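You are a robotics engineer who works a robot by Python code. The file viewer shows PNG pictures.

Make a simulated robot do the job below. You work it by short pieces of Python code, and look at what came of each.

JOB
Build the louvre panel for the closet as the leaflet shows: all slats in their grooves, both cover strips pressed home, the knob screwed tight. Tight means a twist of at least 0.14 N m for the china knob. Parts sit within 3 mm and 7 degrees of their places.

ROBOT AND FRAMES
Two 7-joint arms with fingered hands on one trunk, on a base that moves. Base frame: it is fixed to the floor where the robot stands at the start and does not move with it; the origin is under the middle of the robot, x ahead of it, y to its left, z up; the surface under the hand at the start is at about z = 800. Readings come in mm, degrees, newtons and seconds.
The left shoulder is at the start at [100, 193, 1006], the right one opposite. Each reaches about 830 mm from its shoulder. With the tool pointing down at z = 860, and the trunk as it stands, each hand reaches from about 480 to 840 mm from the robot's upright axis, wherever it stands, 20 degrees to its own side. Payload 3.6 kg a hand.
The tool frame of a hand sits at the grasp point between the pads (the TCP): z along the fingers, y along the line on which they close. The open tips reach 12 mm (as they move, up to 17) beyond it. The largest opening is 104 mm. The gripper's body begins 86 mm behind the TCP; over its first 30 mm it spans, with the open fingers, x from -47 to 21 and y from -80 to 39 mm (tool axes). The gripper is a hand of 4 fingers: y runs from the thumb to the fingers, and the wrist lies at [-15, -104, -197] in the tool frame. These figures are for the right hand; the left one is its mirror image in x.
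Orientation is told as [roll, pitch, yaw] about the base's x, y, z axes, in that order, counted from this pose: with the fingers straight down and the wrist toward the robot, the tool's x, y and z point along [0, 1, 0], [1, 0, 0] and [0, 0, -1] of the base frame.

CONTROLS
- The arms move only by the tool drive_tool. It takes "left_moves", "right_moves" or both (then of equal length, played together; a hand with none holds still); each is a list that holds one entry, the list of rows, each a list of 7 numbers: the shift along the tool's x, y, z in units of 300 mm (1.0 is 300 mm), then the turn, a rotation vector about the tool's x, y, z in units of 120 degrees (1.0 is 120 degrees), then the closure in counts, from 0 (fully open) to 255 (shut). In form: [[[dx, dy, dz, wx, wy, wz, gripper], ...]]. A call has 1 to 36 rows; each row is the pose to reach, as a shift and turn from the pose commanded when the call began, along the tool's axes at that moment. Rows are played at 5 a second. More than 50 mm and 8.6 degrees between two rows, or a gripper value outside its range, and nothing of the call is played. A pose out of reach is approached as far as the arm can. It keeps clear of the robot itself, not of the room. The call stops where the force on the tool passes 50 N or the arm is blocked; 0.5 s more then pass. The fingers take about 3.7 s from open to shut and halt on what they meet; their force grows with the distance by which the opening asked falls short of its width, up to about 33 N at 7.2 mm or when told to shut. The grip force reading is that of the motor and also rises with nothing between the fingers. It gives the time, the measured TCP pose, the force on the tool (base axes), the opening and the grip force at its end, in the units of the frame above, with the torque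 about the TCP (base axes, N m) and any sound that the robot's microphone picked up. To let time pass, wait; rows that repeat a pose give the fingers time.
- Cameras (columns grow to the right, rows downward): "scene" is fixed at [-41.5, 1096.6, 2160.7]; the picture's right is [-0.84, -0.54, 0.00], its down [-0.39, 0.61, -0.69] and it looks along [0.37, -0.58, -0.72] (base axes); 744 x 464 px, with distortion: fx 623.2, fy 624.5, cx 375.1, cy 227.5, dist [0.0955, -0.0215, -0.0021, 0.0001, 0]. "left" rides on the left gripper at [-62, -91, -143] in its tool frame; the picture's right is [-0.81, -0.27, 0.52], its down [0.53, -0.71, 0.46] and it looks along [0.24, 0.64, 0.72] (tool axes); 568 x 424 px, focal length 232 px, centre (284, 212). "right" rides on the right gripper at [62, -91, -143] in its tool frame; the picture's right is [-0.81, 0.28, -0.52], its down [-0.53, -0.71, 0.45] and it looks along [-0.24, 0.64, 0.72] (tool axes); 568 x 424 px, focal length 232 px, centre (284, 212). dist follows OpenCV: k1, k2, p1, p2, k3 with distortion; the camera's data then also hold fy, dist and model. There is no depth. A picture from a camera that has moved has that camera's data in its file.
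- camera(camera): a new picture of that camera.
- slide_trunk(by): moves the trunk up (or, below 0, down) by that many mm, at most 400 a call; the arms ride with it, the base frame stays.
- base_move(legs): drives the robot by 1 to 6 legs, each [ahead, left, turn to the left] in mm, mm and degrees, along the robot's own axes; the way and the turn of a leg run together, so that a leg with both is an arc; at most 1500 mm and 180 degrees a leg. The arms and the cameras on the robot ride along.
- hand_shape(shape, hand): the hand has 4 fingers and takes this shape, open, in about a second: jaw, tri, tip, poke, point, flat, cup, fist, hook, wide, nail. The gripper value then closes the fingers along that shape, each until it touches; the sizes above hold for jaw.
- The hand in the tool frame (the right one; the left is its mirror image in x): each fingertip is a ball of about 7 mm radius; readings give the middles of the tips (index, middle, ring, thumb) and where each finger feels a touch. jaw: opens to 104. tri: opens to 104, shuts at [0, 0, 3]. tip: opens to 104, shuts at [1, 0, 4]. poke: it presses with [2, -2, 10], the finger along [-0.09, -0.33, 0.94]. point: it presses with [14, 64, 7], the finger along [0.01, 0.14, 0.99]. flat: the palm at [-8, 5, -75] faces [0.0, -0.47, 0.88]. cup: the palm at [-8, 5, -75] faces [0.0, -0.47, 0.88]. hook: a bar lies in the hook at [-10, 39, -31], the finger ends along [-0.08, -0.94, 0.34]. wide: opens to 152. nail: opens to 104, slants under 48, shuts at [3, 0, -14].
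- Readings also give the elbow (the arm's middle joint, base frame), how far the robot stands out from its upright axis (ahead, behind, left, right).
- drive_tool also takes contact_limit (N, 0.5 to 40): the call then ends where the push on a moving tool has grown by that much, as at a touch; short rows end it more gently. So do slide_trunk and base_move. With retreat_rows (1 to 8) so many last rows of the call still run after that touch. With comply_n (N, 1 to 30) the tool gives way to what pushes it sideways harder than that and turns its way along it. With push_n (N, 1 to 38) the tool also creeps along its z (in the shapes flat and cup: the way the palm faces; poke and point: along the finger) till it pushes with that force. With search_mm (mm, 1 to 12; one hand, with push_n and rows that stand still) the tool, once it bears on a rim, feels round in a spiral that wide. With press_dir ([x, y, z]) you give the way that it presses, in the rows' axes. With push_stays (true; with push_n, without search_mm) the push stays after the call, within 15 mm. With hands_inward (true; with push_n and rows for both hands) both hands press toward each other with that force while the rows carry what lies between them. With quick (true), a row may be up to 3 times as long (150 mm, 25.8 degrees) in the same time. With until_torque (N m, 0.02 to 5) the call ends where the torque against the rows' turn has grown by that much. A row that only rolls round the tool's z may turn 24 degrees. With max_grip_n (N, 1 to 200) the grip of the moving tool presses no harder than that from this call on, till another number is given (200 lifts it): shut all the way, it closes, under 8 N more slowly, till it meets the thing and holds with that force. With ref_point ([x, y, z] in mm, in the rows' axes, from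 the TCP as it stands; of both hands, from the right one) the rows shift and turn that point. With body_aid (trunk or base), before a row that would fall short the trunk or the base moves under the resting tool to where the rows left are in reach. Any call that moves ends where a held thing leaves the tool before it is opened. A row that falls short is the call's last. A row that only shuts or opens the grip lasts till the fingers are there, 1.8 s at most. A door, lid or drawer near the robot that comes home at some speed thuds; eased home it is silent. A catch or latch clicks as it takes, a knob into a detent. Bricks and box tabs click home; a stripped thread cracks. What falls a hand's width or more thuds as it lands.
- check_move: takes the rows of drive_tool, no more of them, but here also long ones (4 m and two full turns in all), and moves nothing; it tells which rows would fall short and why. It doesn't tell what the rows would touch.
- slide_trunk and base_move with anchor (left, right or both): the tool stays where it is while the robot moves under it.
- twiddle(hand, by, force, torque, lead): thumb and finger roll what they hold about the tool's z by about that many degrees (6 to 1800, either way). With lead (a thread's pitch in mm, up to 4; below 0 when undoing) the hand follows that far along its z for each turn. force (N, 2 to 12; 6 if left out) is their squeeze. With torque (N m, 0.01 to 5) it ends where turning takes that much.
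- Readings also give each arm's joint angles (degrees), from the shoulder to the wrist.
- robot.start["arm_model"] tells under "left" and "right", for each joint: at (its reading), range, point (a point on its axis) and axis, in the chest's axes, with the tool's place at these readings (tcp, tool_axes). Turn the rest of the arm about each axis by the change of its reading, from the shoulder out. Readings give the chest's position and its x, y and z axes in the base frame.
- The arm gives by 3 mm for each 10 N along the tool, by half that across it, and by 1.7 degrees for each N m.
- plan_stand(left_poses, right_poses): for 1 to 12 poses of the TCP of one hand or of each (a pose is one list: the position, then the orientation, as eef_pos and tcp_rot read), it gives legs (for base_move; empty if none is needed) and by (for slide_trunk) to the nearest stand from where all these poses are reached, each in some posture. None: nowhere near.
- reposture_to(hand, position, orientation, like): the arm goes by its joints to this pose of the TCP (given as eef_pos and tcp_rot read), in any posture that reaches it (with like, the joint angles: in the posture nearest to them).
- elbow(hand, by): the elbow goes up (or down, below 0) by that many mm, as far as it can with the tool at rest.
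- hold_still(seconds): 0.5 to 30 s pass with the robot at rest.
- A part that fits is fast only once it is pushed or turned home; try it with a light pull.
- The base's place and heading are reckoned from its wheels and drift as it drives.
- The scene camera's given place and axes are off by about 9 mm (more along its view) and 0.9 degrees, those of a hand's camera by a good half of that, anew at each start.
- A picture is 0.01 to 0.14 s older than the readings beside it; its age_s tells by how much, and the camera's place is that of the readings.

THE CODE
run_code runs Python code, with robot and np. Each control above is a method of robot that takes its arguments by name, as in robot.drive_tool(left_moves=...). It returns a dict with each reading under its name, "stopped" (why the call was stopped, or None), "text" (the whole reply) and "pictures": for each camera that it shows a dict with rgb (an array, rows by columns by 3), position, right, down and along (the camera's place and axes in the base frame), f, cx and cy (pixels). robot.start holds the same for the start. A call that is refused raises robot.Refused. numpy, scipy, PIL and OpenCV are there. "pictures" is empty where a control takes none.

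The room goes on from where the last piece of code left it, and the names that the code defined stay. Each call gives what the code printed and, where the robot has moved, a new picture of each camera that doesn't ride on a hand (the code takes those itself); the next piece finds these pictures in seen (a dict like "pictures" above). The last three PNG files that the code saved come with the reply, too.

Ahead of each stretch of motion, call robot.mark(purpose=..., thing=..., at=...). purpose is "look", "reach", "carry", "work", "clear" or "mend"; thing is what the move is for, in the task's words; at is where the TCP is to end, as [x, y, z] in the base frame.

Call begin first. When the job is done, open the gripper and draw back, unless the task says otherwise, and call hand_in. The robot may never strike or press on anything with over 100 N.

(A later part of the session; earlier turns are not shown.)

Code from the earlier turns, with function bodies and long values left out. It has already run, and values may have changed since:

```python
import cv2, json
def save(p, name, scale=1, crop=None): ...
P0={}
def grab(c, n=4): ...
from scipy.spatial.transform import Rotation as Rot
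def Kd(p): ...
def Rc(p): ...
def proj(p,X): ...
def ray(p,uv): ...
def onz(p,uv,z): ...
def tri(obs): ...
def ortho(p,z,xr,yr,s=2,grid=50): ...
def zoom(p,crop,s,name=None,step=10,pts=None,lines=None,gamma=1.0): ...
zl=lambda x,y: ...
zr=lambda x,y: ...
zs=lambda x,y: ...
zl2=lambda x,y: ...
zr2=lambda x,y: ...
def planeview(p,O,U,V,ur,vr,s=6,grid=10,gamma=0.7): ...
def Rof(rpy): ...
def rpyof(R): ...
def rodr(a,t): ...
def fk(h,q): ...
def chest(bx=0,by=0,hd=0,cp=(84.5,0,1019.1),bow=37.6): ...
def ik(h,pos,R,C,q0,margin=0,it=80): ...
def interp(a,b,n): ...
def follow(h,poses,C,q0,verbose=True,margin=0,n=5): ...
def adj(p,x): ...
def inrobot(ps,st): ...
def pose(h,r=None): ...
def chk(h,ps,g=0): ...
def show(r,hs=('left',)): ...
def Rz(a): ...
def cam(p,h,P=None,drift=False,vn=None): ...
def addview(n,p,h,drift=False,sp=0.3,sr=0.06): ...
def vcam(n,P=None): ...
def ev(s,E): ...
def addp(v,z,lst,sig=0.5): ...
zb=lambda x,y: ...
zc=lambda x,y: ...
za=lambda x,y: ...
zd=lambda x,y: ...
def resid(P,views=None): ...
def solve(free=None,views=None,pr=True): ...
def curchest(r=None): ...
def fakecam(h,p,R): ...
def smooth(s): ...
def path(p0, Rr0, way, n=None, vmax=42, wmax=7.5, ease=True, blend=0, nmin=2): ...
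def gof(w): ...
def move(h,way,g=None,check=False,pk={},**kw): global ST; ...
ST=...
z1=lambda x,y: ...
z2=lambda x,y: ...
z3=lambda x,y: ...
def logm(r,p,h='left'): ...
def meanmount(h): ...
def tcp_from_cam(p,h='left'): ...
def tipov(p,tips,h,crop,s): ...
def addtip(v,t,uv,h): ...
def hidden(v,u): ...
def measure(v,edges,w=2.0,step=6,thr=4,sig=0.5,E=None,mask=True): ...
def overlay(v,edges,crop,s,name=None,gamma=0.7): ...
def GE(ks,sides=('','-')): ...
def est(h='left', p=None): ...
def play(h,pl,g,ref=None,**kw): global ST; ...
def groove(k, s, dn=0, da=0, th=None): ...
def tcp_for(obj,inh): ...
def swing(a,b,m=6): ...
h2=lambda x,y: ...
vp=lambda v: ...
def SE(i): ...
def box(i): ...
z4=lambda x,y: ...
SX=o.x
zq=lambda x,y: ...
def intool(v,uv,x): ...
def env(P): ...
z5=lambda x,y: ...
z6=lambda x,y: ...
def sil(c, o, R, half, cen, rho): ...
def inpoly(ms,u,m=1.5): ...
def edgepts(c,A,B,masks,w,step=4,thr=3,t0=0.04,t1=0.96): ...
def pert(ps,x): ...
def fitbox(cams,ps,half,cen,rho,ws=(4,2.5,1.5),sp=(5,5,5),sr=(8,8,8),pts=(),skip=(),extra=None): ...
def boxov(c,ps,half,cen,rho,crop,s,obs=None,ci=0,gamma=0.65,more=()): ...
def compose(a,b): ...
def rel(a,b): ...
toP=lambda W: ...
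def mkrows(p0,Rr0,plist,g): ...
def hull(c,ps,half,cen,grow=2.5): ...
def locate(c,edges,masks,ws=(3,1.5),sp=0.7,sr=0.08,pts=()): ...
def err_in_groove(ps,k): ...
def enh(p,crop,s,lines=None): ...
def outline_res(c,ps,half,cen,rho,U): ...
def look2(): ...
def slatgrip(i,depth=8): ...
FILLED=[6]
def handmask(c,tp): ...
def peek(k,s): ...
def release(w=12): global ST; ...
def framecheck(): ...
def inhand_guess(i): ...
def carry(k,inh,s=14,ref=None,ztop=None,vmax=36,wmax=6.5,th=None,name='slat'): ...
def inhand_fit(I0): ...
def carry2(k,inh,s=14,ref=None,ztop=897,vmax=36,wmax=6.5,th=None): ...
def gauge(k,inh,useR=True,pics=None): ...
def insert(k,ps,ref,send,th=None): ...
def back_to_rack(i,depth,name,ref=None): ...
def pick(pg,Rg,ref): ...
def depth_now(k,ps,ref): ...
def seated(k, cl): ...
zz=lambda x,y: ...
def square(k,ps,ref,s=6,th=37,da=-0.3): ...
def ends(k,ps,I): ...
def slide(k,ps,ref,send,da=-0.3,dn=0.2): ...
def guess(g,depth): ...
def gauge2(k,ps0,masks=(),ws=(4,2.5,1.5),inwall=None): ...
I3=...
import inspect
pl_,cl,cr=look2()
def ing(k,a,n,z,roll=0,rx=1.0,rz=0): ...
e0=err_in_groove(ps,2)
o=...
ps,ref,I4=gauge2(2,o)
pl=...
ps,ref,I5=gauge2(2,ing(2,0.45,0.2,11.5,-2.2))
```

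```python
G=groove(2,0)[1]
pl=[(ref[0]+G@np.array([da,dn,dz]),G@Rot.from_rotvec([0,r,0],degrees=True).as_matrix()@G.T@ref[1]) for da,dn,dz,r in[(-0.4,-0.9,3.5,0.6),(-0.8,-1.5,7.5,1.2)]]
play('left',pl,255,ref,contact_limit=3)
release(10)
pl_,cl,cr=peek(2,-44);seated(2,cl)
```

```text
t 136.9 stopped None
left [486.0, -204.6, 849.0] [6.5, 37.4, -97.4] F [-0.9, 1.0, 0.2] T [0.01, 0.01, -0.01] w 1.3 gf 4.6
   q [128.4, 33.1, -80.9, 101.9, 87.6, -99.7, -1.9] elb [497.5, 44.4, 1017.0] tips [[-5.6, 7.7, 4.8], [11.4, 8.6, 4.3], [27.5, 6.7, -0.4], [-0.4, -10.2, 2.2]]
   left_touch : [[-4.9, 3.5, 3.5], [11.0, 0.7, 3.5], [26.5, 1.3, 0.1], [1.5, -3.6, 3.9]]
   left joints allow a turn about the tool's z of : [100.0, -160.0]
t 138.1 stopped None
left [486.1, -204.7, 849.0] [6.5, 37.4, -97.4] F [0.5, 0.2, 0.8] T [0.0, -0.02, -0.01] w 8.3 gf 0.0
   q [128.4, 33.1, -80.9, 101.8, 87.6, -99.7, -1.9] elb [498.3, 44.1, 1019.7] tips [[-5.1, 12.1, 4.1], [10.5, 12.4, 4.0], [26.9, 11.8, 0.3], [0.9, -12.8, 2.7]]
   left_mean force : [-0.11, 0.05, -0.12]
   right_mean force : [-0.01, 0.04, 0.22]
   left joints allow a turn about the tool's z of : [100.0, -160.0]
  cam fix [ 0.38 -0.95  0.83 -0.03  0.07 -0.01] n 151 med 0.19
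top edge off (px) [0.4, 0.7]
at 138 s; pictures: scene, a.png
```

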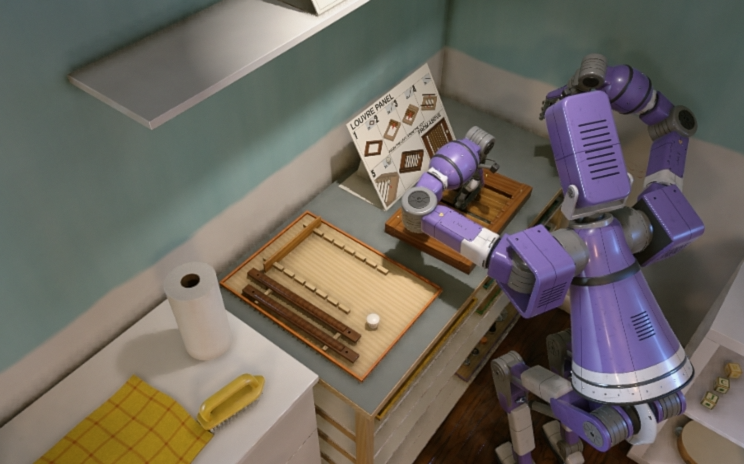

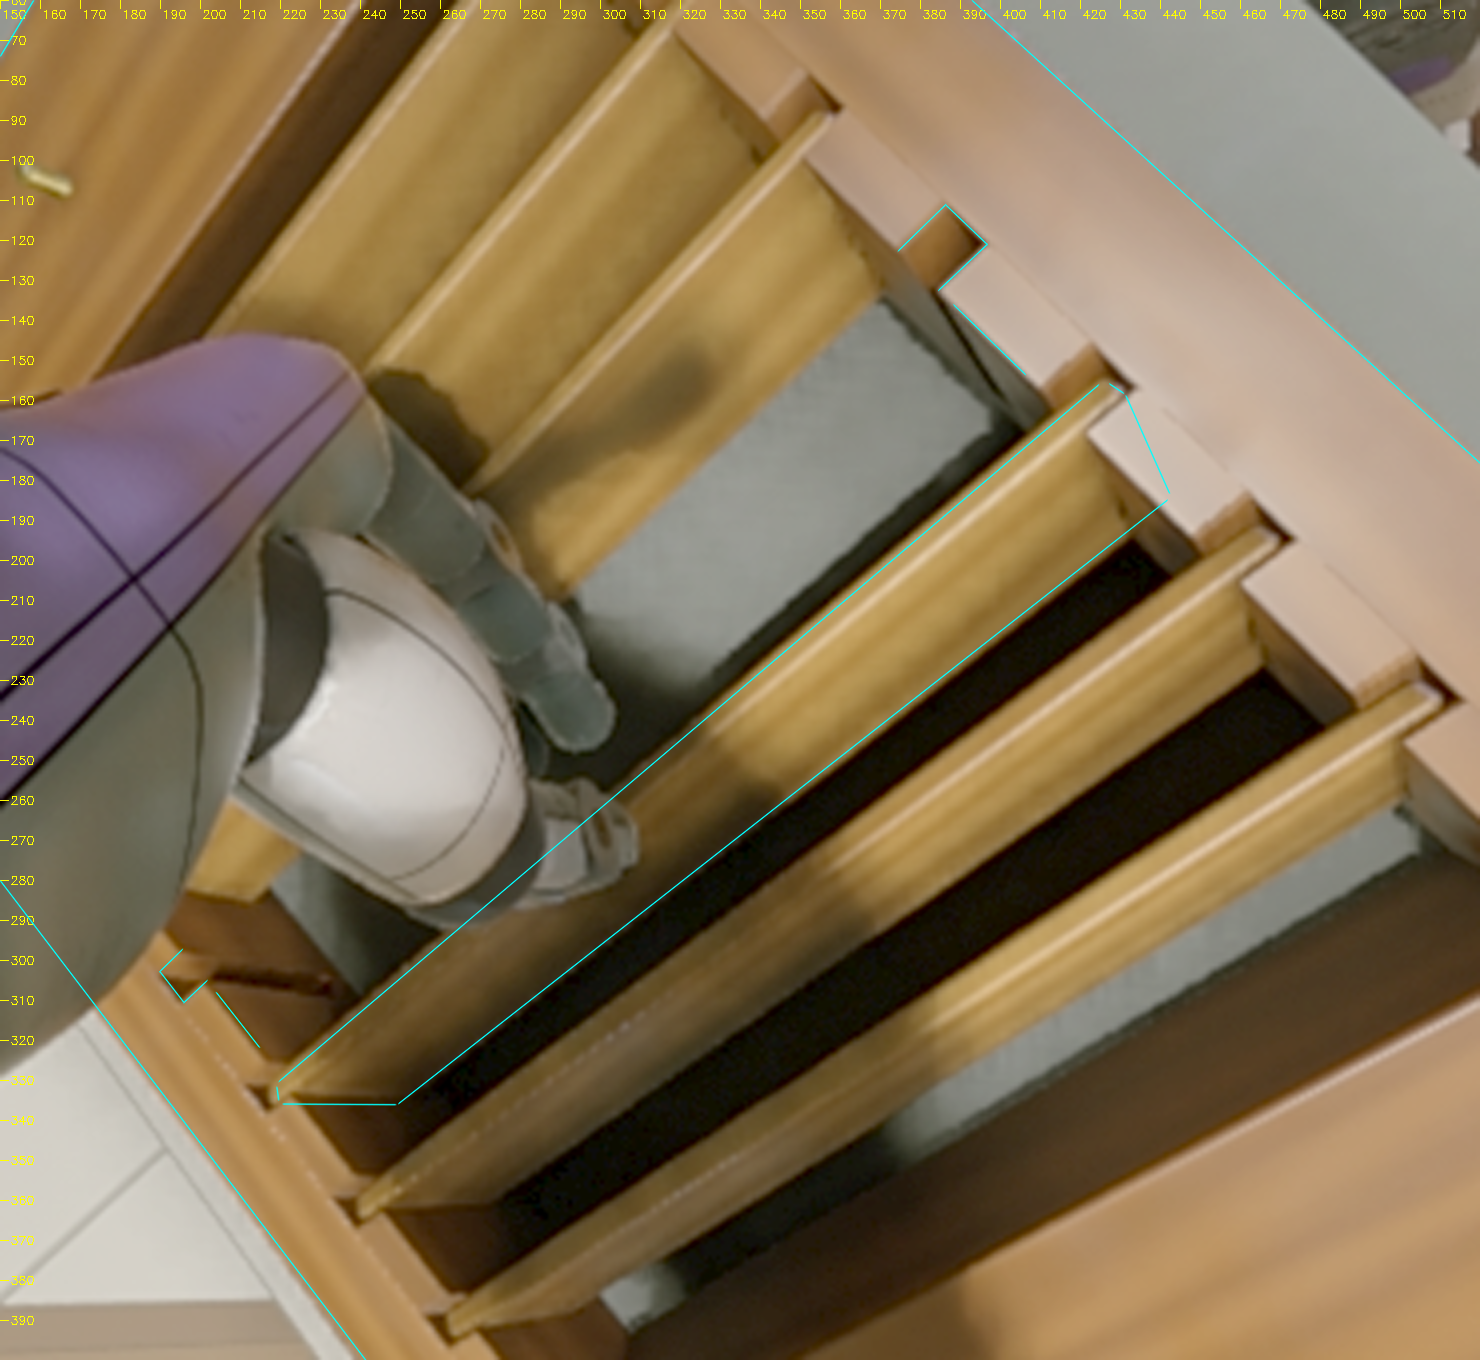

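```python
FILLED.append(2)
g,Rg,tp=back_to_rack(6,4.5,'seventh slat')
P20=grab('left',6)
zoom(P20,(0,0,568,424),2,'a.png',50,gamma=0.7)
print(g,tp[0])
```

```text
t 142.2 stopped None
left [825.2, 182.3, 866.8] [0.1, 0.0, -4.4] F [-0.4, 0.2, 0.8] T [-0.01, 0.02, -0.01] w 12.0 gf 0.1
   q [122.1, 72.0, -69.9, 55.7, 73.7, -65.1, 10.2] elb [441.1, 246.3, 1010.1] tips [[-5.2, 14.5, 4.8], [10.9, 14.0, 3.5], [26.7, 14.7, -0.8], [-0.1, -15.2, 2.7]]
   left joints allow a turn about the tool's z of : [30.0, -80.0]
slat seen [-0.11  1.6   0.26] tool [ 1.12 -0.5   3.46] vs reading [-0.75  0.01  0.66]
[823.22 184.4  840.91] [824.45 182.31 867.46]
at 142 s; pictures: scene, c.png, a.png
```

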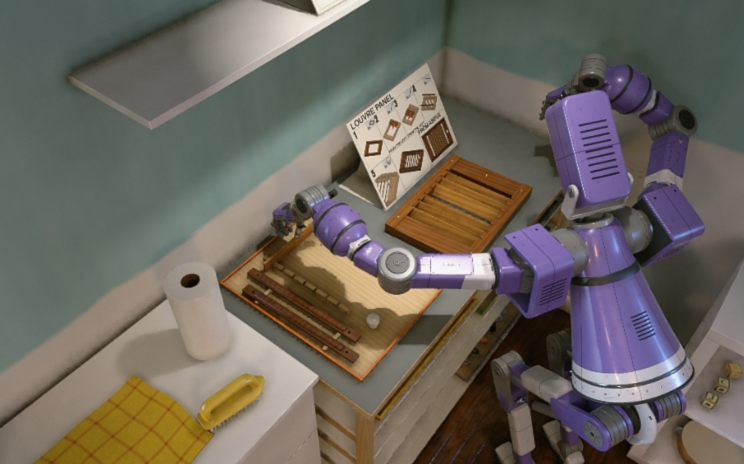

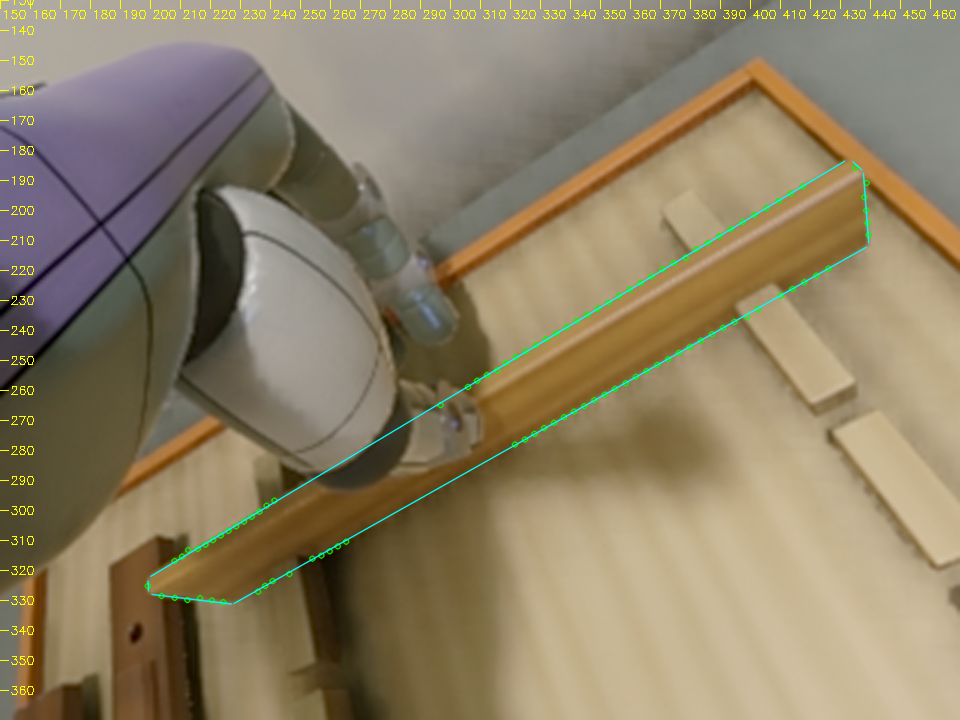

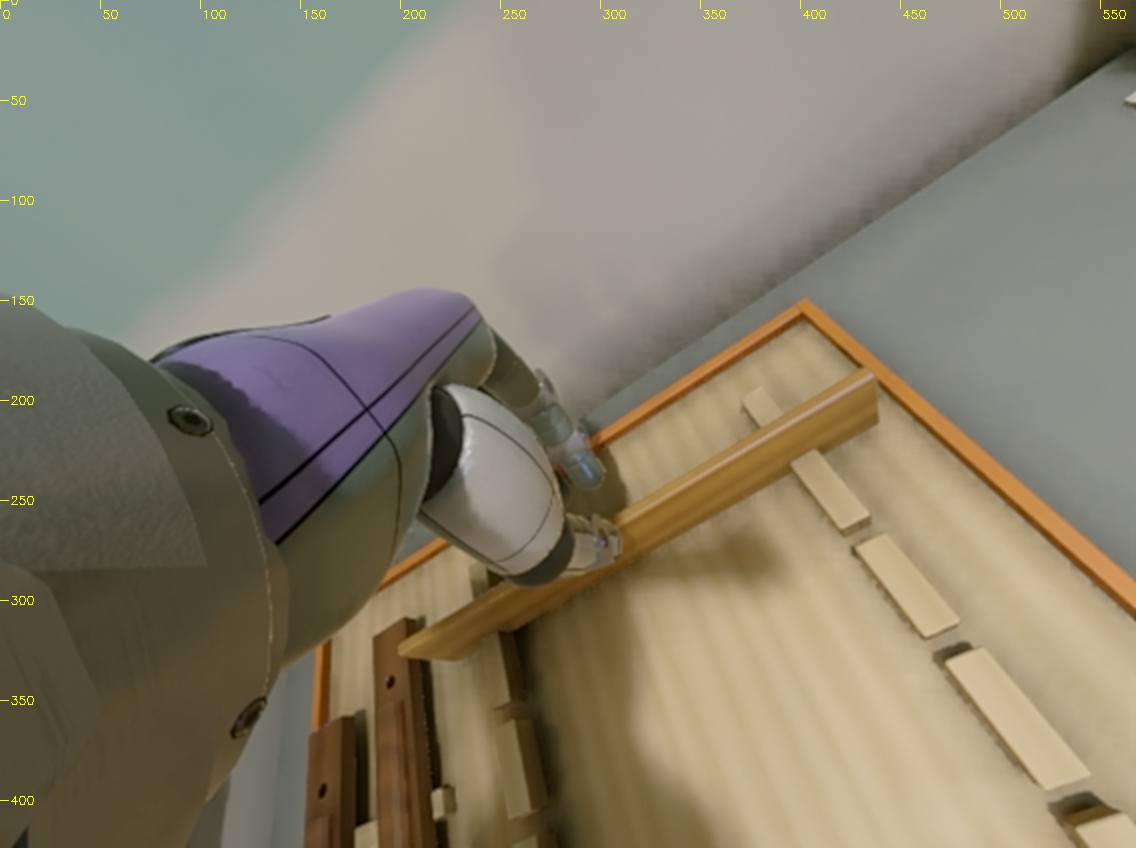

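```python
S20=grab('scene',8);R20=grab('right',8)
ok=pick(g+[-0.3,0,0],Rg,tp);print(ok)
P21=grab('left',6)
INH,tp=guess(g,4.5);print(INH[0],Rot.from_matrix(INH[1]).as_rotvec(degrees=True),tp[0])
```

```text
t 143.6 stopped None
left [822.7, 184.3, 840.9] [0.0, -0.1, -4.1] F [-0.3, 0.3, 1.3] T [0.05, -0.02, -0.11] w 2.7 gf 3.7
   q [118.0, 73.3, -70.2, 57.5, 74.5, -61.3, 12.0] elb [438.2, 251.8, 1002.3] tips [[-5.8, 8.5, 3.4], [10.8, 8.1, 4.0], [28.2, 6.5, 1.5], [-0.5, -9.6, 2.9]]
   left_touch : [[-6.1, 2.1, 4.3], [11.0, 2.3, 3.5], [27.6, 1.7, 0.2], [-0.7, -4.2, 3.1]]
   left joints allow a turn about the tool's z of : [30.0, -80.0]
True
[ 2.21  1.44 34.73] [-1.5  0.5 -5.8] [823.25 184.72 840.98]
at 144 s; pictures: scene
```

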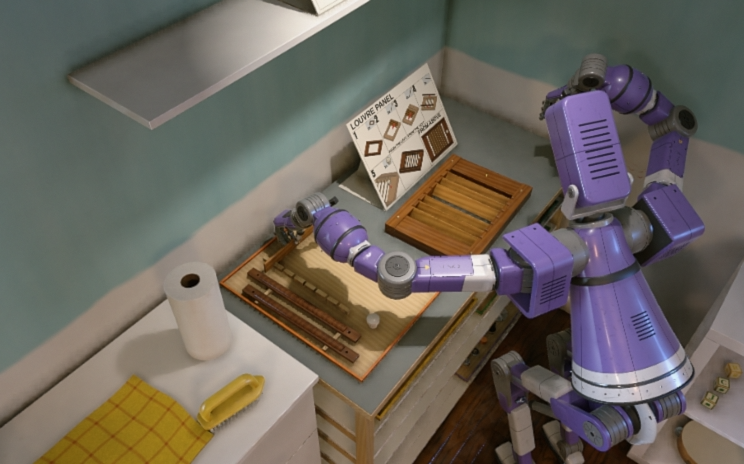

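```python
Sc=adj(S20,SX)
zoom(Sc,(320,50,480,230),7,'a.png',10)
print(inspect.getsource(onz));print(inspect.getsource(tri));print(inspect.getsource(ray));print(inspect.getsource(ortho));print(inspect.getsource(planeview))
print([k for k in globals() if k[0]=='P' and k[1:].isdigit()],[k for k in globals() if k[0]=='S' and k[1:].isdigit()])
```

```text
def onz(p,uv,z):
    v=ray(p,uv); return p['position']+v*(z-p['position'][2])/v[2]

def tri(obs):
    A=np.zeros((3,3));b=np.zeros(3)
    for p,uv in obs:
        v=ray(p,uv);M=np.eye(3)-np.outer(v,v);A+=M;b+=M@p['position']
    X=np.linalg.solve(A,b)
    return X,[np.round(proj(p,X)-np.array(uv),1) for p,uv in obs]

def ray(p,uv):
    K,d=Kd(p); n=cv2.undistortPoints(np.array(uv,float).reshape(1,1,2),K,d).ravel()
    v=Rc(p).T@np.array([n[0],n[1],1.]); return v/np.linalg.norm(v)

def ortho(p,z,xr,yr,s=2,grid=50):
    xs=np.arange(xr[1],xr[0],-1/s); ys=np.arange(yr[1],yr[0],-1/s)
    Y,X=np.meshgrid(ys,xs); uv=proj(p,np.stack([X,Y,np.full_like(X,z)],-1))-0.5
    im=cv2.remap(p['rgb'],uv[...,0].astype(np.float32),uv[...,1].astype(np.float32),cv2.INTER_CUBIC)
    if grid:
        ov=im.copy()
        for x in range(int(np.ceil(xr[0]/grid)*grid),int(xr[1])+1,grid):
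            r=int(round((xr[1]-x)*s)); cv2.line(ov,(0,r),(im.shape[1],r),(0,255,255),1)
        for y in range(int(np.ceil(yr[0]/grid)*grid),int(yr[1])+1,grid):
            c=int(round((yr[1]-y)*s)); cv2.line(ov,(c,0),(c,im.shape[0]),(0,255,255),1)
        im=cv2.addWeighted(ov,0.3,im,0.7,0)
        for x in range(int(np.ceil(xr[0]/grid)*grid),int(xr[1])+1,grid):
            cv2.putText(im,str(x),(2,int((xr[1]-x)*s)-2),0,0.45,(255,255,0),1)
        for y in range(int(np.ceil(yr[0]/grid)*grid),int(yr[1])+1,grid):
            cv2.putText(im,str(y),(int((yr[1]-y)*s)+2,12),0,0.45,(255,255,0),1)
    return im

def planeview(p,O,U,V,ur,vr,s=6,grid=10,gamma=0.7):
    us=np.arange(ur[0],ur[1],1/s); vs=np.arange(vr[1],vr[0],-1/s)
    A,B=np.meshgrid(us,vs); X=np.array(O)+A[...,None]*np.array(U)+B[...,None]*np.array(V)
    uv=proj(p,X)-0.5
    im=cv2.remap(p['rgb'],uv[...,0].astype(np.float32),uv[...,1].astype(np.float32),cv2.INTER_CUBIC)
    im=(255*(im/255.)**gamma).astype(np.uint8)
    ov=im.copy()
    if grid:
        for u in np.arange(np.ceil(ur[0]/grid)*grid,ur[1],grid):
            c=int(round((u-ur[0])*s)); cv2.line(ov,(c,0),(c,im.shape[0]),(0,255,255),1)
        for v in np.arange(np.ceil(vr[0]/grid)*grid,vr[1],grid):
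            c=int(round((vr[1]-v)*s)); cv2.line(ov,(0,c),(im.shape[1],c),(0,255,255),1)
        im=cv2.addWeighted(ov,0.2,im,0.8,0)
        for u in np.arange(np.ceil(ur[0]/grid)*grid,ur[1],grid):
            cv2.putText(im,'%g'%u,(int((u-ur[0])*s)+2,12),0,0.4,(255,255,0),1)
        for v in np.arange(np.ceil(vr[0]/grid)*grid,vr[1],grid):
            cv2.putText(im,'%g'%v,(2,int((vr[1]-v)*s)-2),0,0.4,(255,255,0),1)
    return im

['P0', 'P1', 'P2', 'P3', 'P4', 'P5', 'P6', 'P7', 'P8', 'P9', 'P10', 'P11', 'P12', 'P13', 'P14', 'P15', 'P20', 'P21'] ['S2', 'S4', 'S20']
at 144 s; pictures: a.png
```

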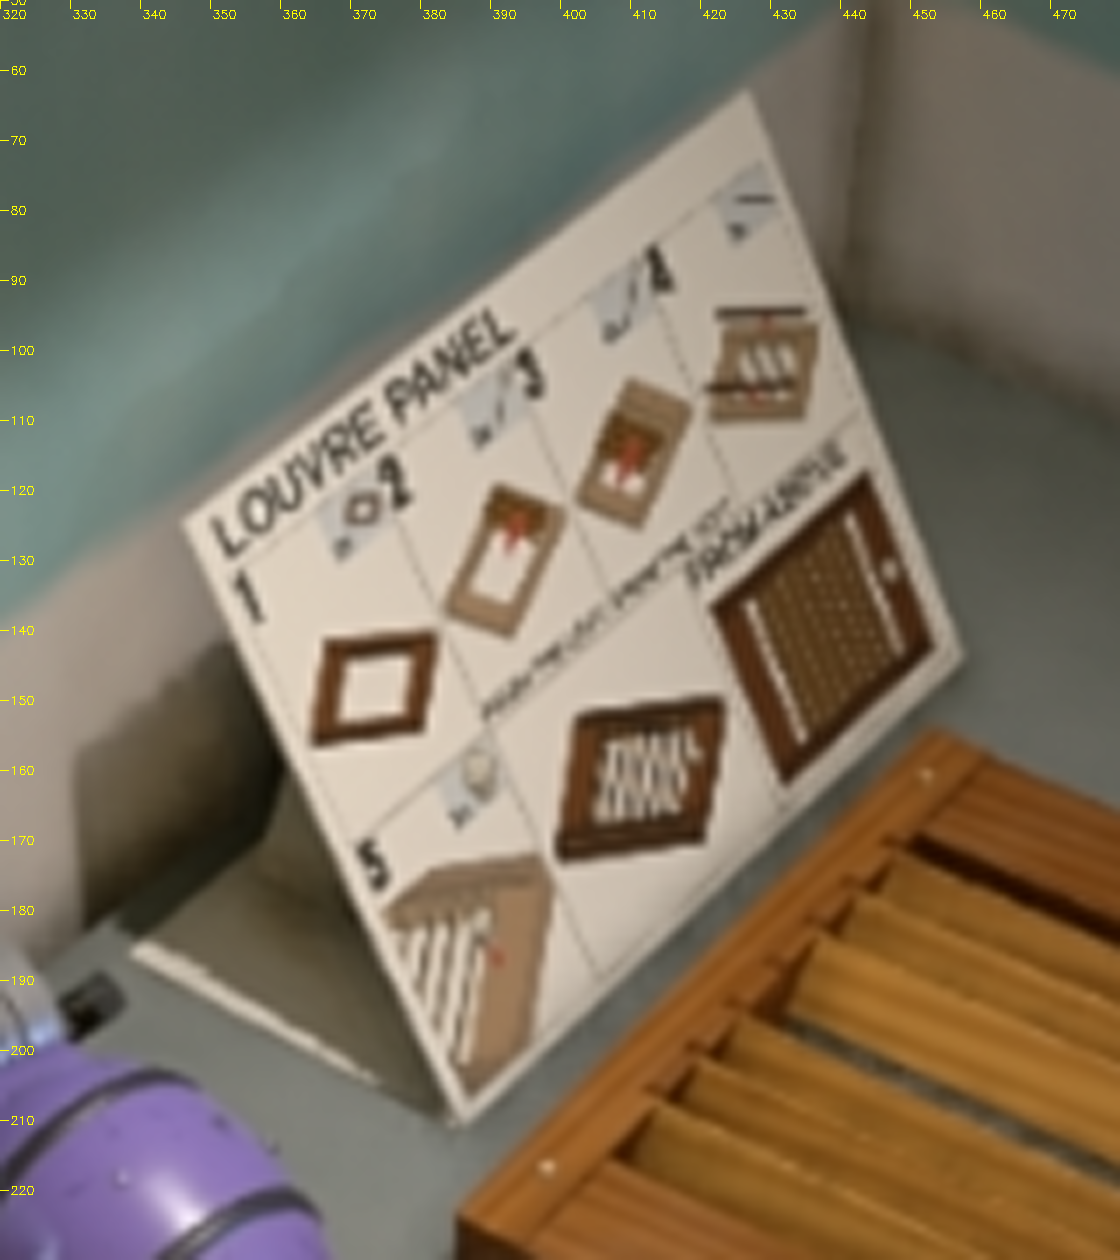

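```python
LBL=onz(Sc,(385.5,211),801);LBR=onz(Sc,(458,143.5),801);LTL=onz(Sc,(346,124.5),1060);LTR=onz(Sc,(427,63),1060)
print(LBL,LBR,LTL,LTR)
uu,vv=np.meshgrid(np.linspace(0,1,80),np.linspace(0,1,60))
LEAF=((LBL*(1-uu[...,None])+LBR*uu[...,None])*(1-vv[...,None])+(LTL*(1-uu[...,None])+LTR*uu[...,None])*vv[...,None]).reshape(-1,3)
from scipy.spatial import cKDTree
LT=cKDTree(LEAF)
def carrypath(k,inh,ref,s=14,th=None,vmax=36,wmax=6.5):
    end=tcp_for(groove(k,s,th=th),inh);end=(end[0]+[-1,-0.5,1.5],end[1]);pre=(end[0]+[0,-4,24],end[1])
    top=np.array([ref[0][0],ref[0][1],ref[0][2]+58]);st=(ref[0]+[0,0,9],ref[1])
    return [(ref[0]+[0,0,3],ref[1]),st]+path(*st,swing((top,ref[1]),pre)+[end],blend=14,vmax=vmax,wmax=wmax)
pl=carrypath(3,INH,tp,th=32)
pts=np.array([[x,0,z] for x in np.linspace(-119,119,13) for z in(0,-39)])
d=[LT.query(compose(q,INH)[0]+pts@compose(q,INH)[1].T)[0].min().round() for q in pl];print(d)
if min(d)>30:
    carry(3,INH,ref=tp,th=32,name='seventh slat')
    ps,ref,I2=gauge(3,INH,useR=False)
```

```text
[686.33 -98.14 801.  ] [ 657.5  -520.34  801.  ] [ 836.95 -111.78 1060.  ] [ 806.93 -529.29 1060.  ]
[np.float64(197.0), np.float64(196.0), np.float64(194.0), np.float64(191.0), np.float64(181.0), np.float64(147.0), np.float64(115.0), np.float64(88.0), np.float64(71.0), np.float64(73.0), np.float64(86.0), np.float64(94.0), np.float64(94.0), np.float64(87.0), np.float64(72.0), np.float64(50.0), np.float64(45.0), np.float64(58.0), np.float64(71.0), np.float64(85.0), np.float64(94.0), np.float64(89.0), np.float64(85.0)]
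t 148.6 stopped None
left [487.0, -256.1, 880.8] [-4.0, 33.4, -98.4] F [1.1, 0.4, 0.2] T [-0.03, 0.01, 0.01] w 2.8 gf 4.0
   q [130.8, 25.0, -78.6, 84.7, 95.7, -99.7, -3.8] elb [488.0, -0.6, 1036.6] tips [[-6.7, 9.7, 4.1], [10.8, 8.1, 4.0], [27.9, 6.8, 0.6], [-1.1, -9.3, 2.5]]
   left_touch : [[-6.9, 3.2, 4.3], [10.3, 2.1, 4.3], [26.9, 0.6, 1.1], [-0.3, -3.1, 2.8]]
   left joints allow a turn about the tool's z of : [60.0, -150.0]
23 goal [ 485.84 -256.52  881.17] [ -4.25  33.29 -98.76]
  cam fix [ 1.15  0.53 -0.49  0.04 -0.12 -0.04] n 147 med 0.11
left only [ -1.59  -1.23 -14.57] [-2.61 -0.57  1.22] sd [0.49 0.24 0.48 0.36 0.5  0.3 ]
in hand [ 1.51 -0.63 34.78] [ 1.85 -0.41 -4.49]
at 149 s; pictures: scene, a.png
```

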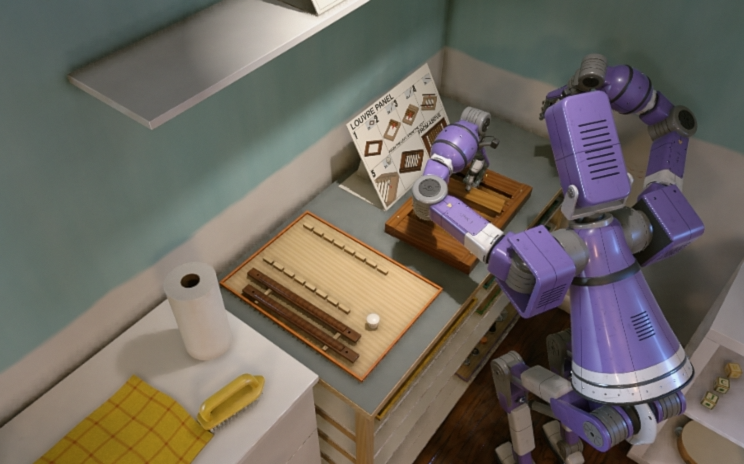

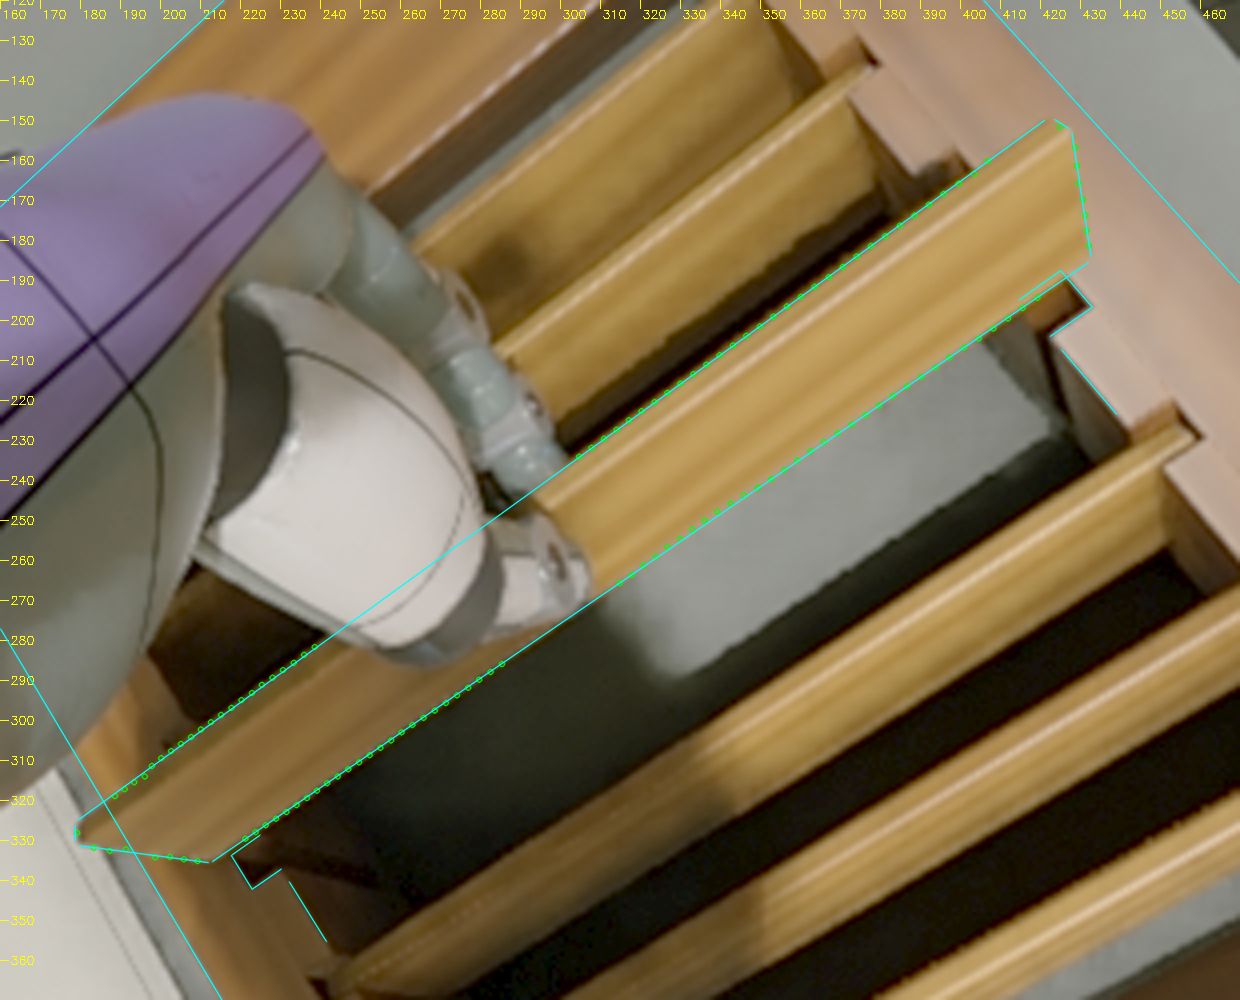

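```python
S22=grab('scene',10)
inh=rel(ref,ps);o=ing(3,-0.9,-0.4,-8.5,-1.8,-2.6,0)
play('left',path(*ref,[tcp_for(o,inh)],n=3,ease=False),255,ref)
ps,ref,I2=gauge(3,I2,useR=False)
```

```text
t 149.5 stopped None
left [487.1, -253.3, 874.0] [-4.5, 33.0, -97.2] F [-0.2, -0.8, -0.2] T [0.01, 0.02, 0.01] w 2.8 gf 3.7
   q [130.0, 25.8, -78.5, 85.3, 95.5, -99.1, -2.6] elb [488.7, 4.0, 1031.0] tips [[-6.7, 9.7, 4.1], [10.8, 8.1, 4.0], [27.9, 6.8, 0.6], [-1.1, -9.3, 2.5]]
   left_touch : [[-6.5, 3.4, 3.7], [9.8, 1.9, 4.3], [27.7, 0.8, 0.3], [-0.2, -2.9, 3.2]]
   left joints allow a turn about the tool's z of : [60.0, -150.0]
  cam fix [ 0.32 -0.38 -0.8  -0.04 -0.05 -0.07] n 151 med 0.19
left only [-1.17  0.19 -9.28] [-2.98 -1.89  0.32] sd [0.49 0.28 0.54 0.41 0.5  0.32]
in hand [ 1.48 -0.37 34.4 ] [ 1.64 -0.44 -4.33]
at 150 s; pictures: scene, a.png
```

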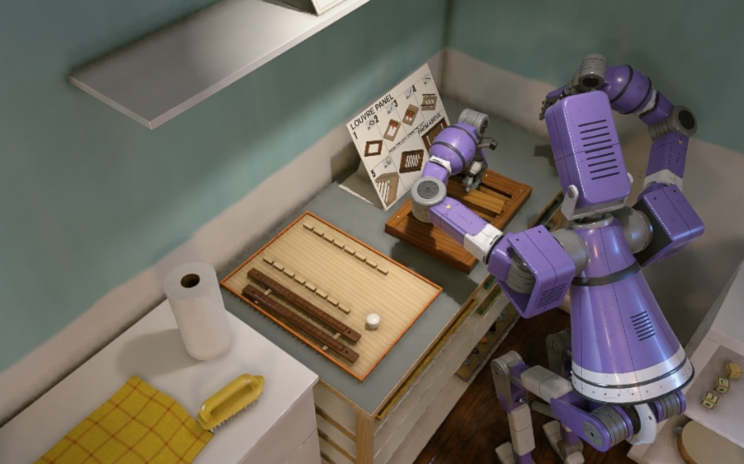

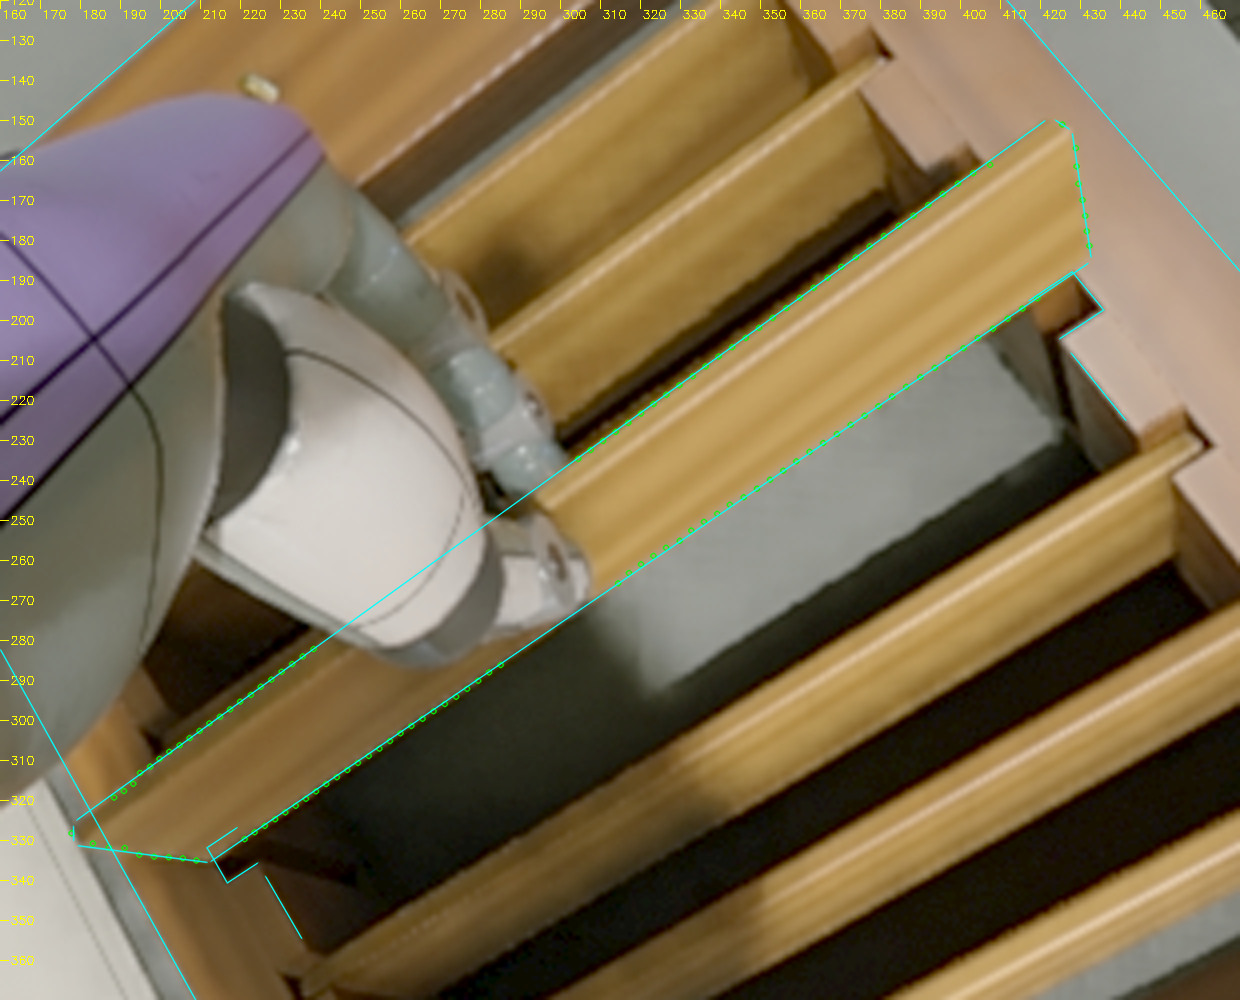

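```python
e=err_in_groove(ps,3);G=groove(3,0)[1];inh=rel(ref,ps)
pl=[tcp_for(ing(3,a,n,z,r,e[1][0],e[1][2]),inh) for a,n,z,r in[(-1.1,-0.2,-5,-1.89),(-0.8,-0.3,-1.6,-1.89),(0.9,-0.1,-0.2,-1.89),(1.0,-0.1,3,-1.89),(0.8,-0.1,7.5,-1.7),(0.3,0,12,-0.9)]]
play('left',pl,255,ref,contact_limit=3)
ps,ref,I5=gauge2(3,ing(3,0.3,0,12,-0.9,-2))
```

```text
t 151.1 stopped None
left [487.7, -241.0, 858.8] [-3.7, 33.3, -97.3] F [0.4, -1.4, -0.1] T [-0.01, 0.0, 0.04] w 3.4 gf 4.3
   q [128.3, 28.5, -79.0, 89.3, 94.0, -98.1, -2.4] elb [494.7, 16.7, 1022.9] tips [[-6.7, 9.7, 4.1], [10.8, 8.1, 4.0], [27.0, 8.9, 0.1], [-1.1, -9.3, 2.5]]
   left_touch : [[-7.1, 3.6, 4.3], [9.8, 3.0, 4.2], None, [-0.9, -3.0, 2.8]]
   left joints allow a turn about the tool's z of : [70.0, -150.0]
  cam fix [ 1.32  0.01 -1.18 -0.02  0.04  0.03] n 137 med 0.14
slat [ 0.13 -1.16 12.37] [-3.18 -0.69  0.17] sd [0.54 0.32 0.52 0.39 0.59 0.4 ]
   near bottom [-118.91   -1.54   10.93]
   far bottom [119.17  -0.78  13.8 ]
   far top [119.65  -2.95 -25.44]
in hand [ 1.34  0.04 34.28] [ 1.25 -0.13 -4.6 ]
at 151 s; pictures: scene, a.png
```

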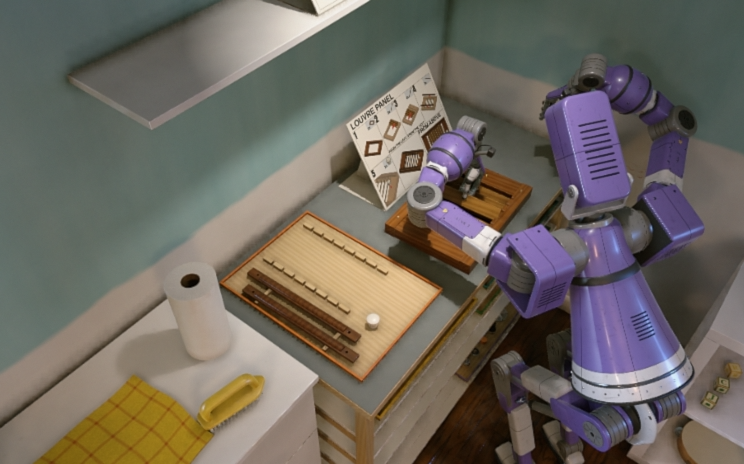

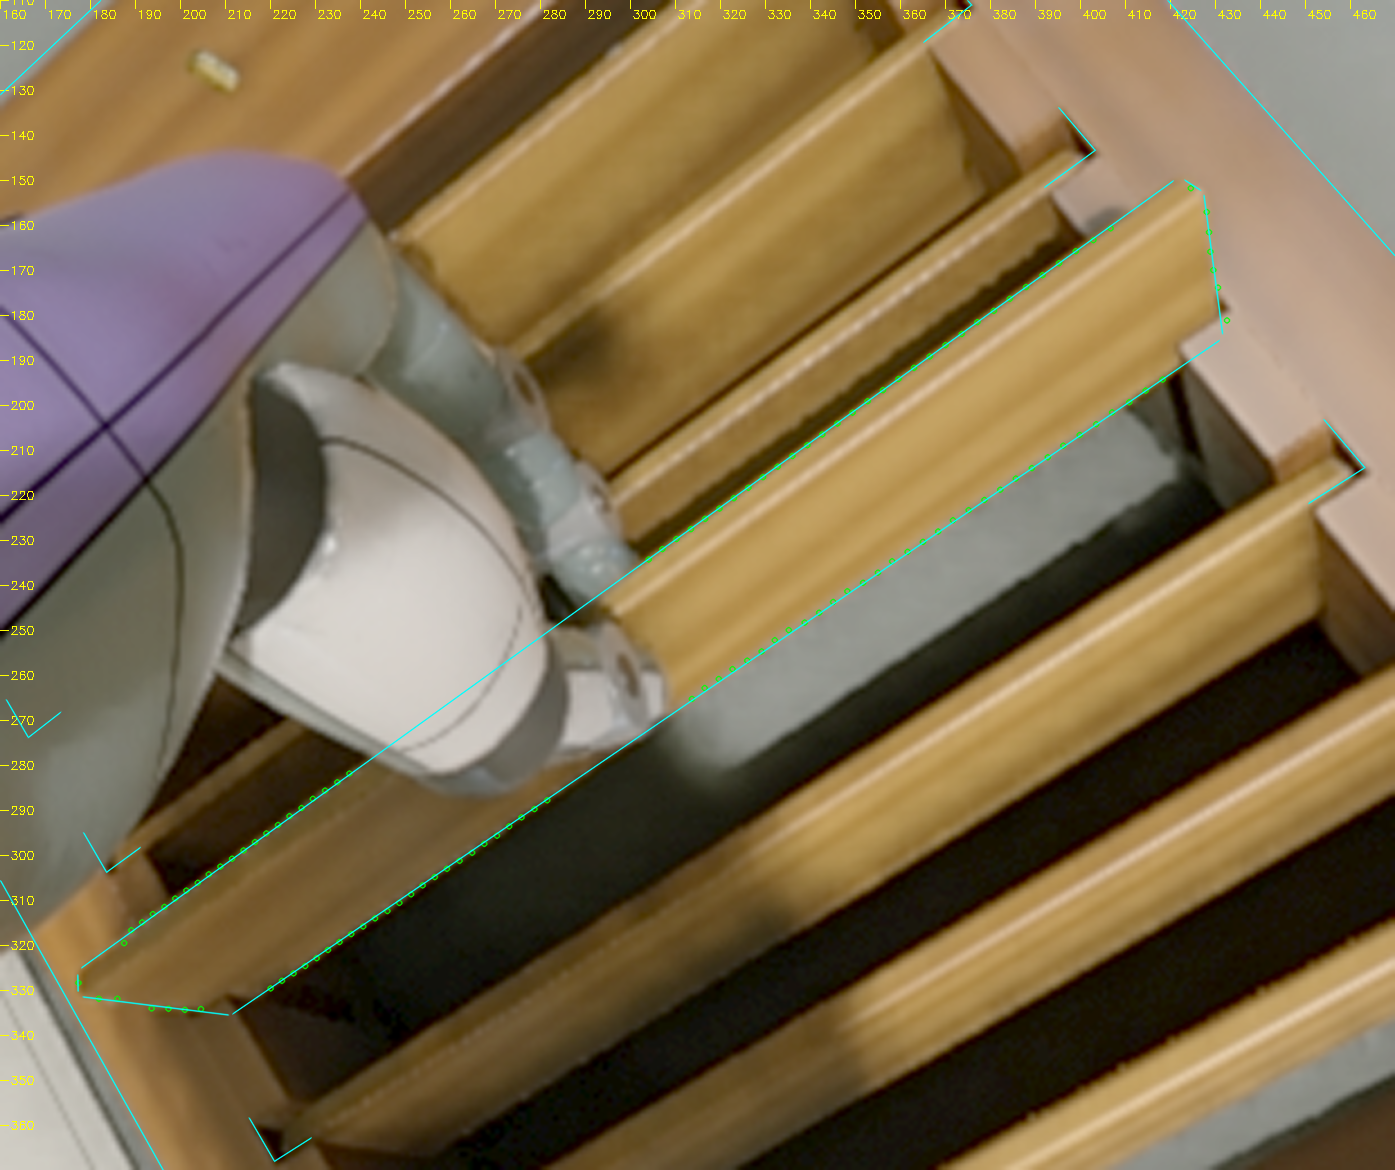

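```python
release(10)
pl_,cl,cr=peek(3,-44);seated(3,cl)
```

```text
t 152.2 stopped None
left [487.8, -241.0, 858.4] [-3.9, 33.5, -97.4] F [0.1, -1.4, 0.0] T [-0.02, -0.01, -0.01] w 9.1 gf 0.1
   q [128.3, 28.5, -79.0, 89.1, 94.0, -98.1, -2.4] elb [495.3, 18.8, 1020.2] tips [[-6.2, 12.0, 3.2], [11.5, 12.7, 4.3], [26.5, 11.4, -0.1], [-0.7, -12.3, 1.9]]
   left_mean force : [0.11, -0.41, -0.1]
   right_mean force : [0.14, 0.0, -0.09]
   left joints allow a turn about the tool's z of : [70.0, -150.0]
  cam fix [ 0.78 -0.51 -1.31 -0.03 -0.05 -0.03] n 155 med 0.28
top edge off (px) [-0.0, 0.3]
at 152 s; pictures: scene, a.png
```

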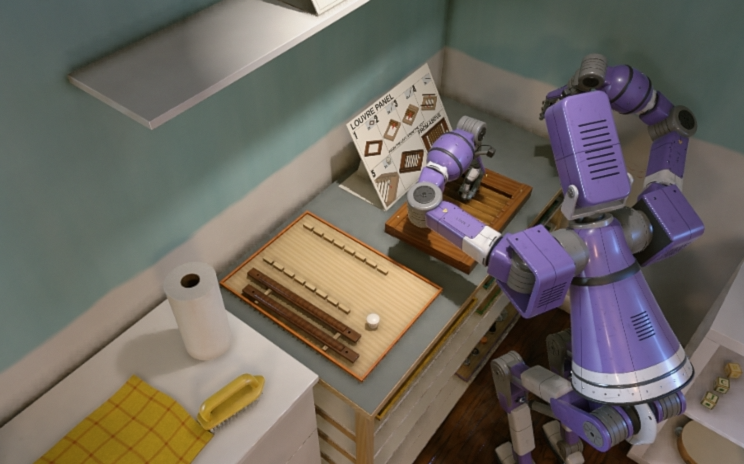

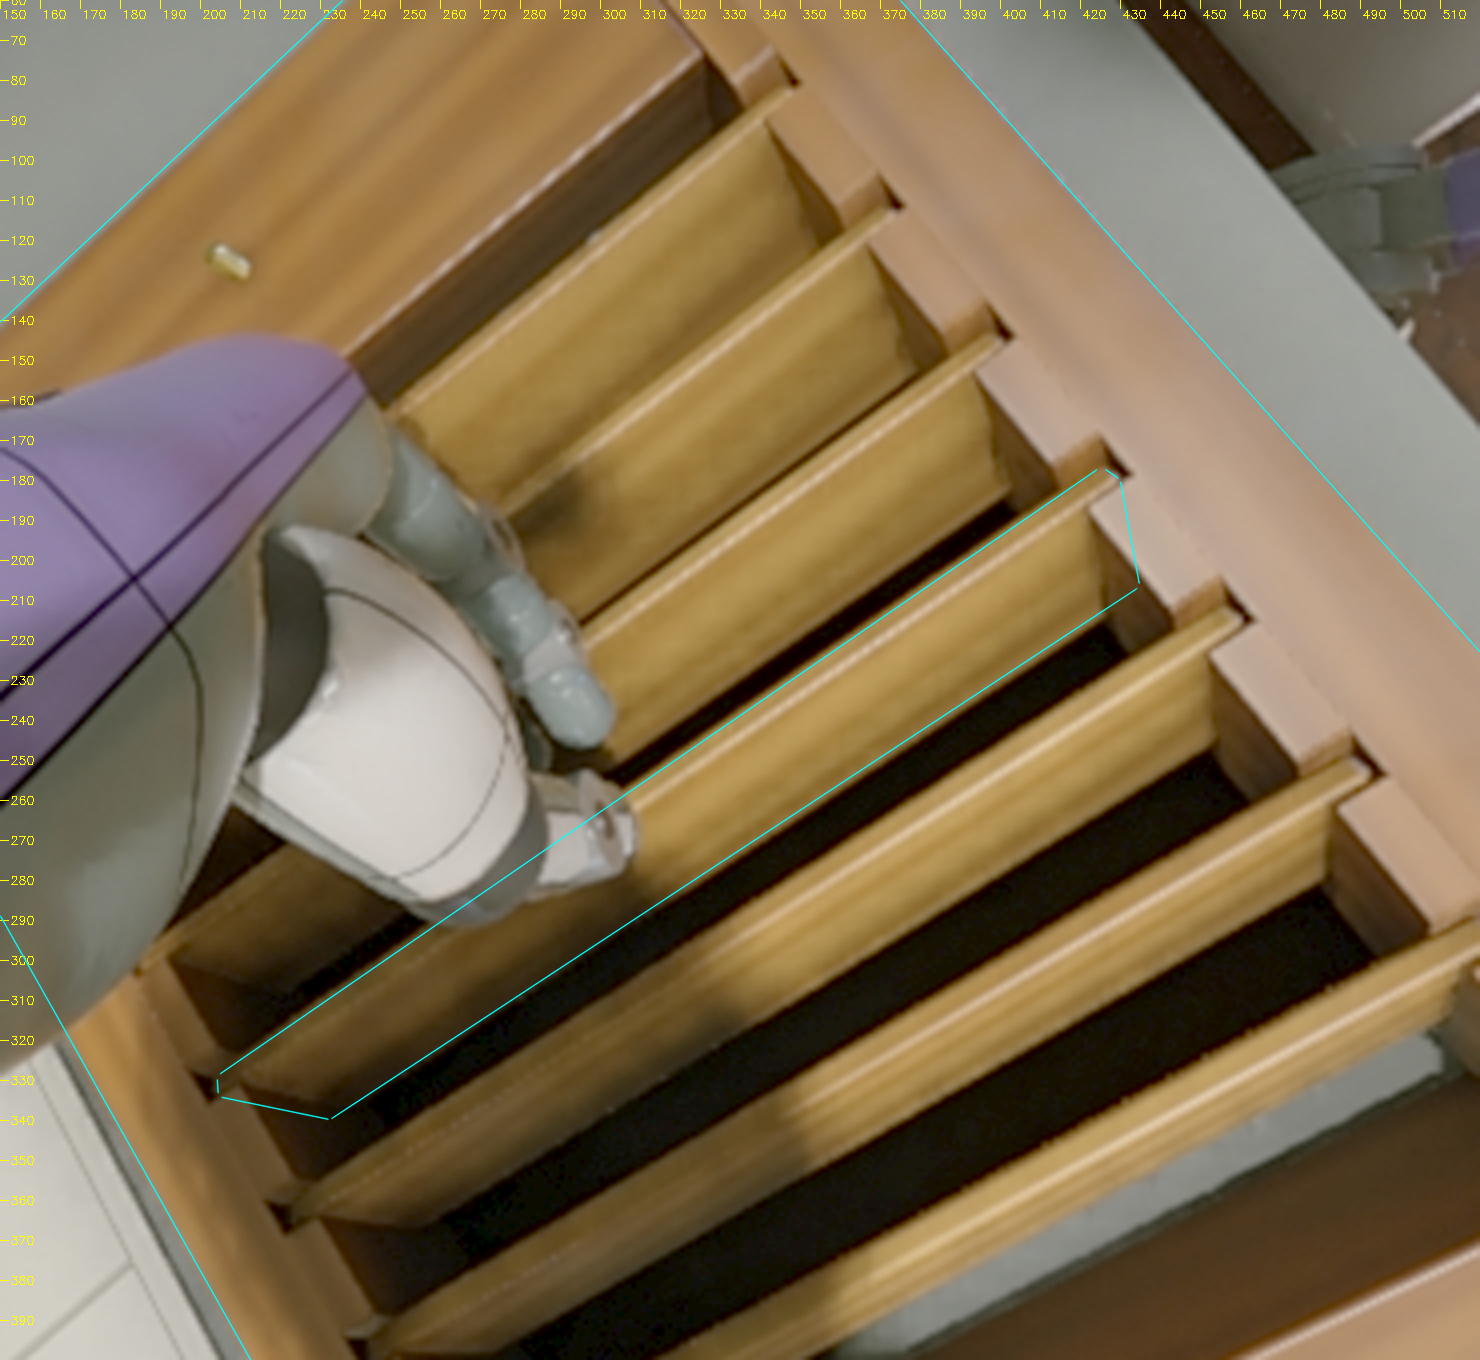

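```python
FILLED.append(3);P23=pl_
S23=grab('scene',12);Sc=adj(S23,SX)
zoom(Sc,(230,255,400,375),8,'a.png',10,gamma=0.7)
save(np.hstack([zoom(P20,(145,295,245,424),7,None,10,gamma=0.55),zoom(P21,(125,295,225,424),7,None,10,gamma=0.55)]),'b.png')
ims=[]
for n in ['P1','P2','P10','P14','P15']:
    p=globals()[n]
    if 'rgb' not in p: print(n,list(p.keys()));p=p.get('left')
    im=zoom(p,(0,0,568,424),1,None,100,gamma=0.7);cv2.putText(im,n,(20,60),0,1,(255,0,0),2);ims.append(im)
ims.append(zoom(P0['left'],(0,0,568,424),1,None,100,gamma=0.7))
save(np.vstack([np.hstack(ims[:3]),np.hstack(ims[3:])]),'c.png')
```

```text
P1 ['scene', 'left', 'right']
P2 ['left', 'right']
at 152 s; pictures: a.png, b.png, c.png
```

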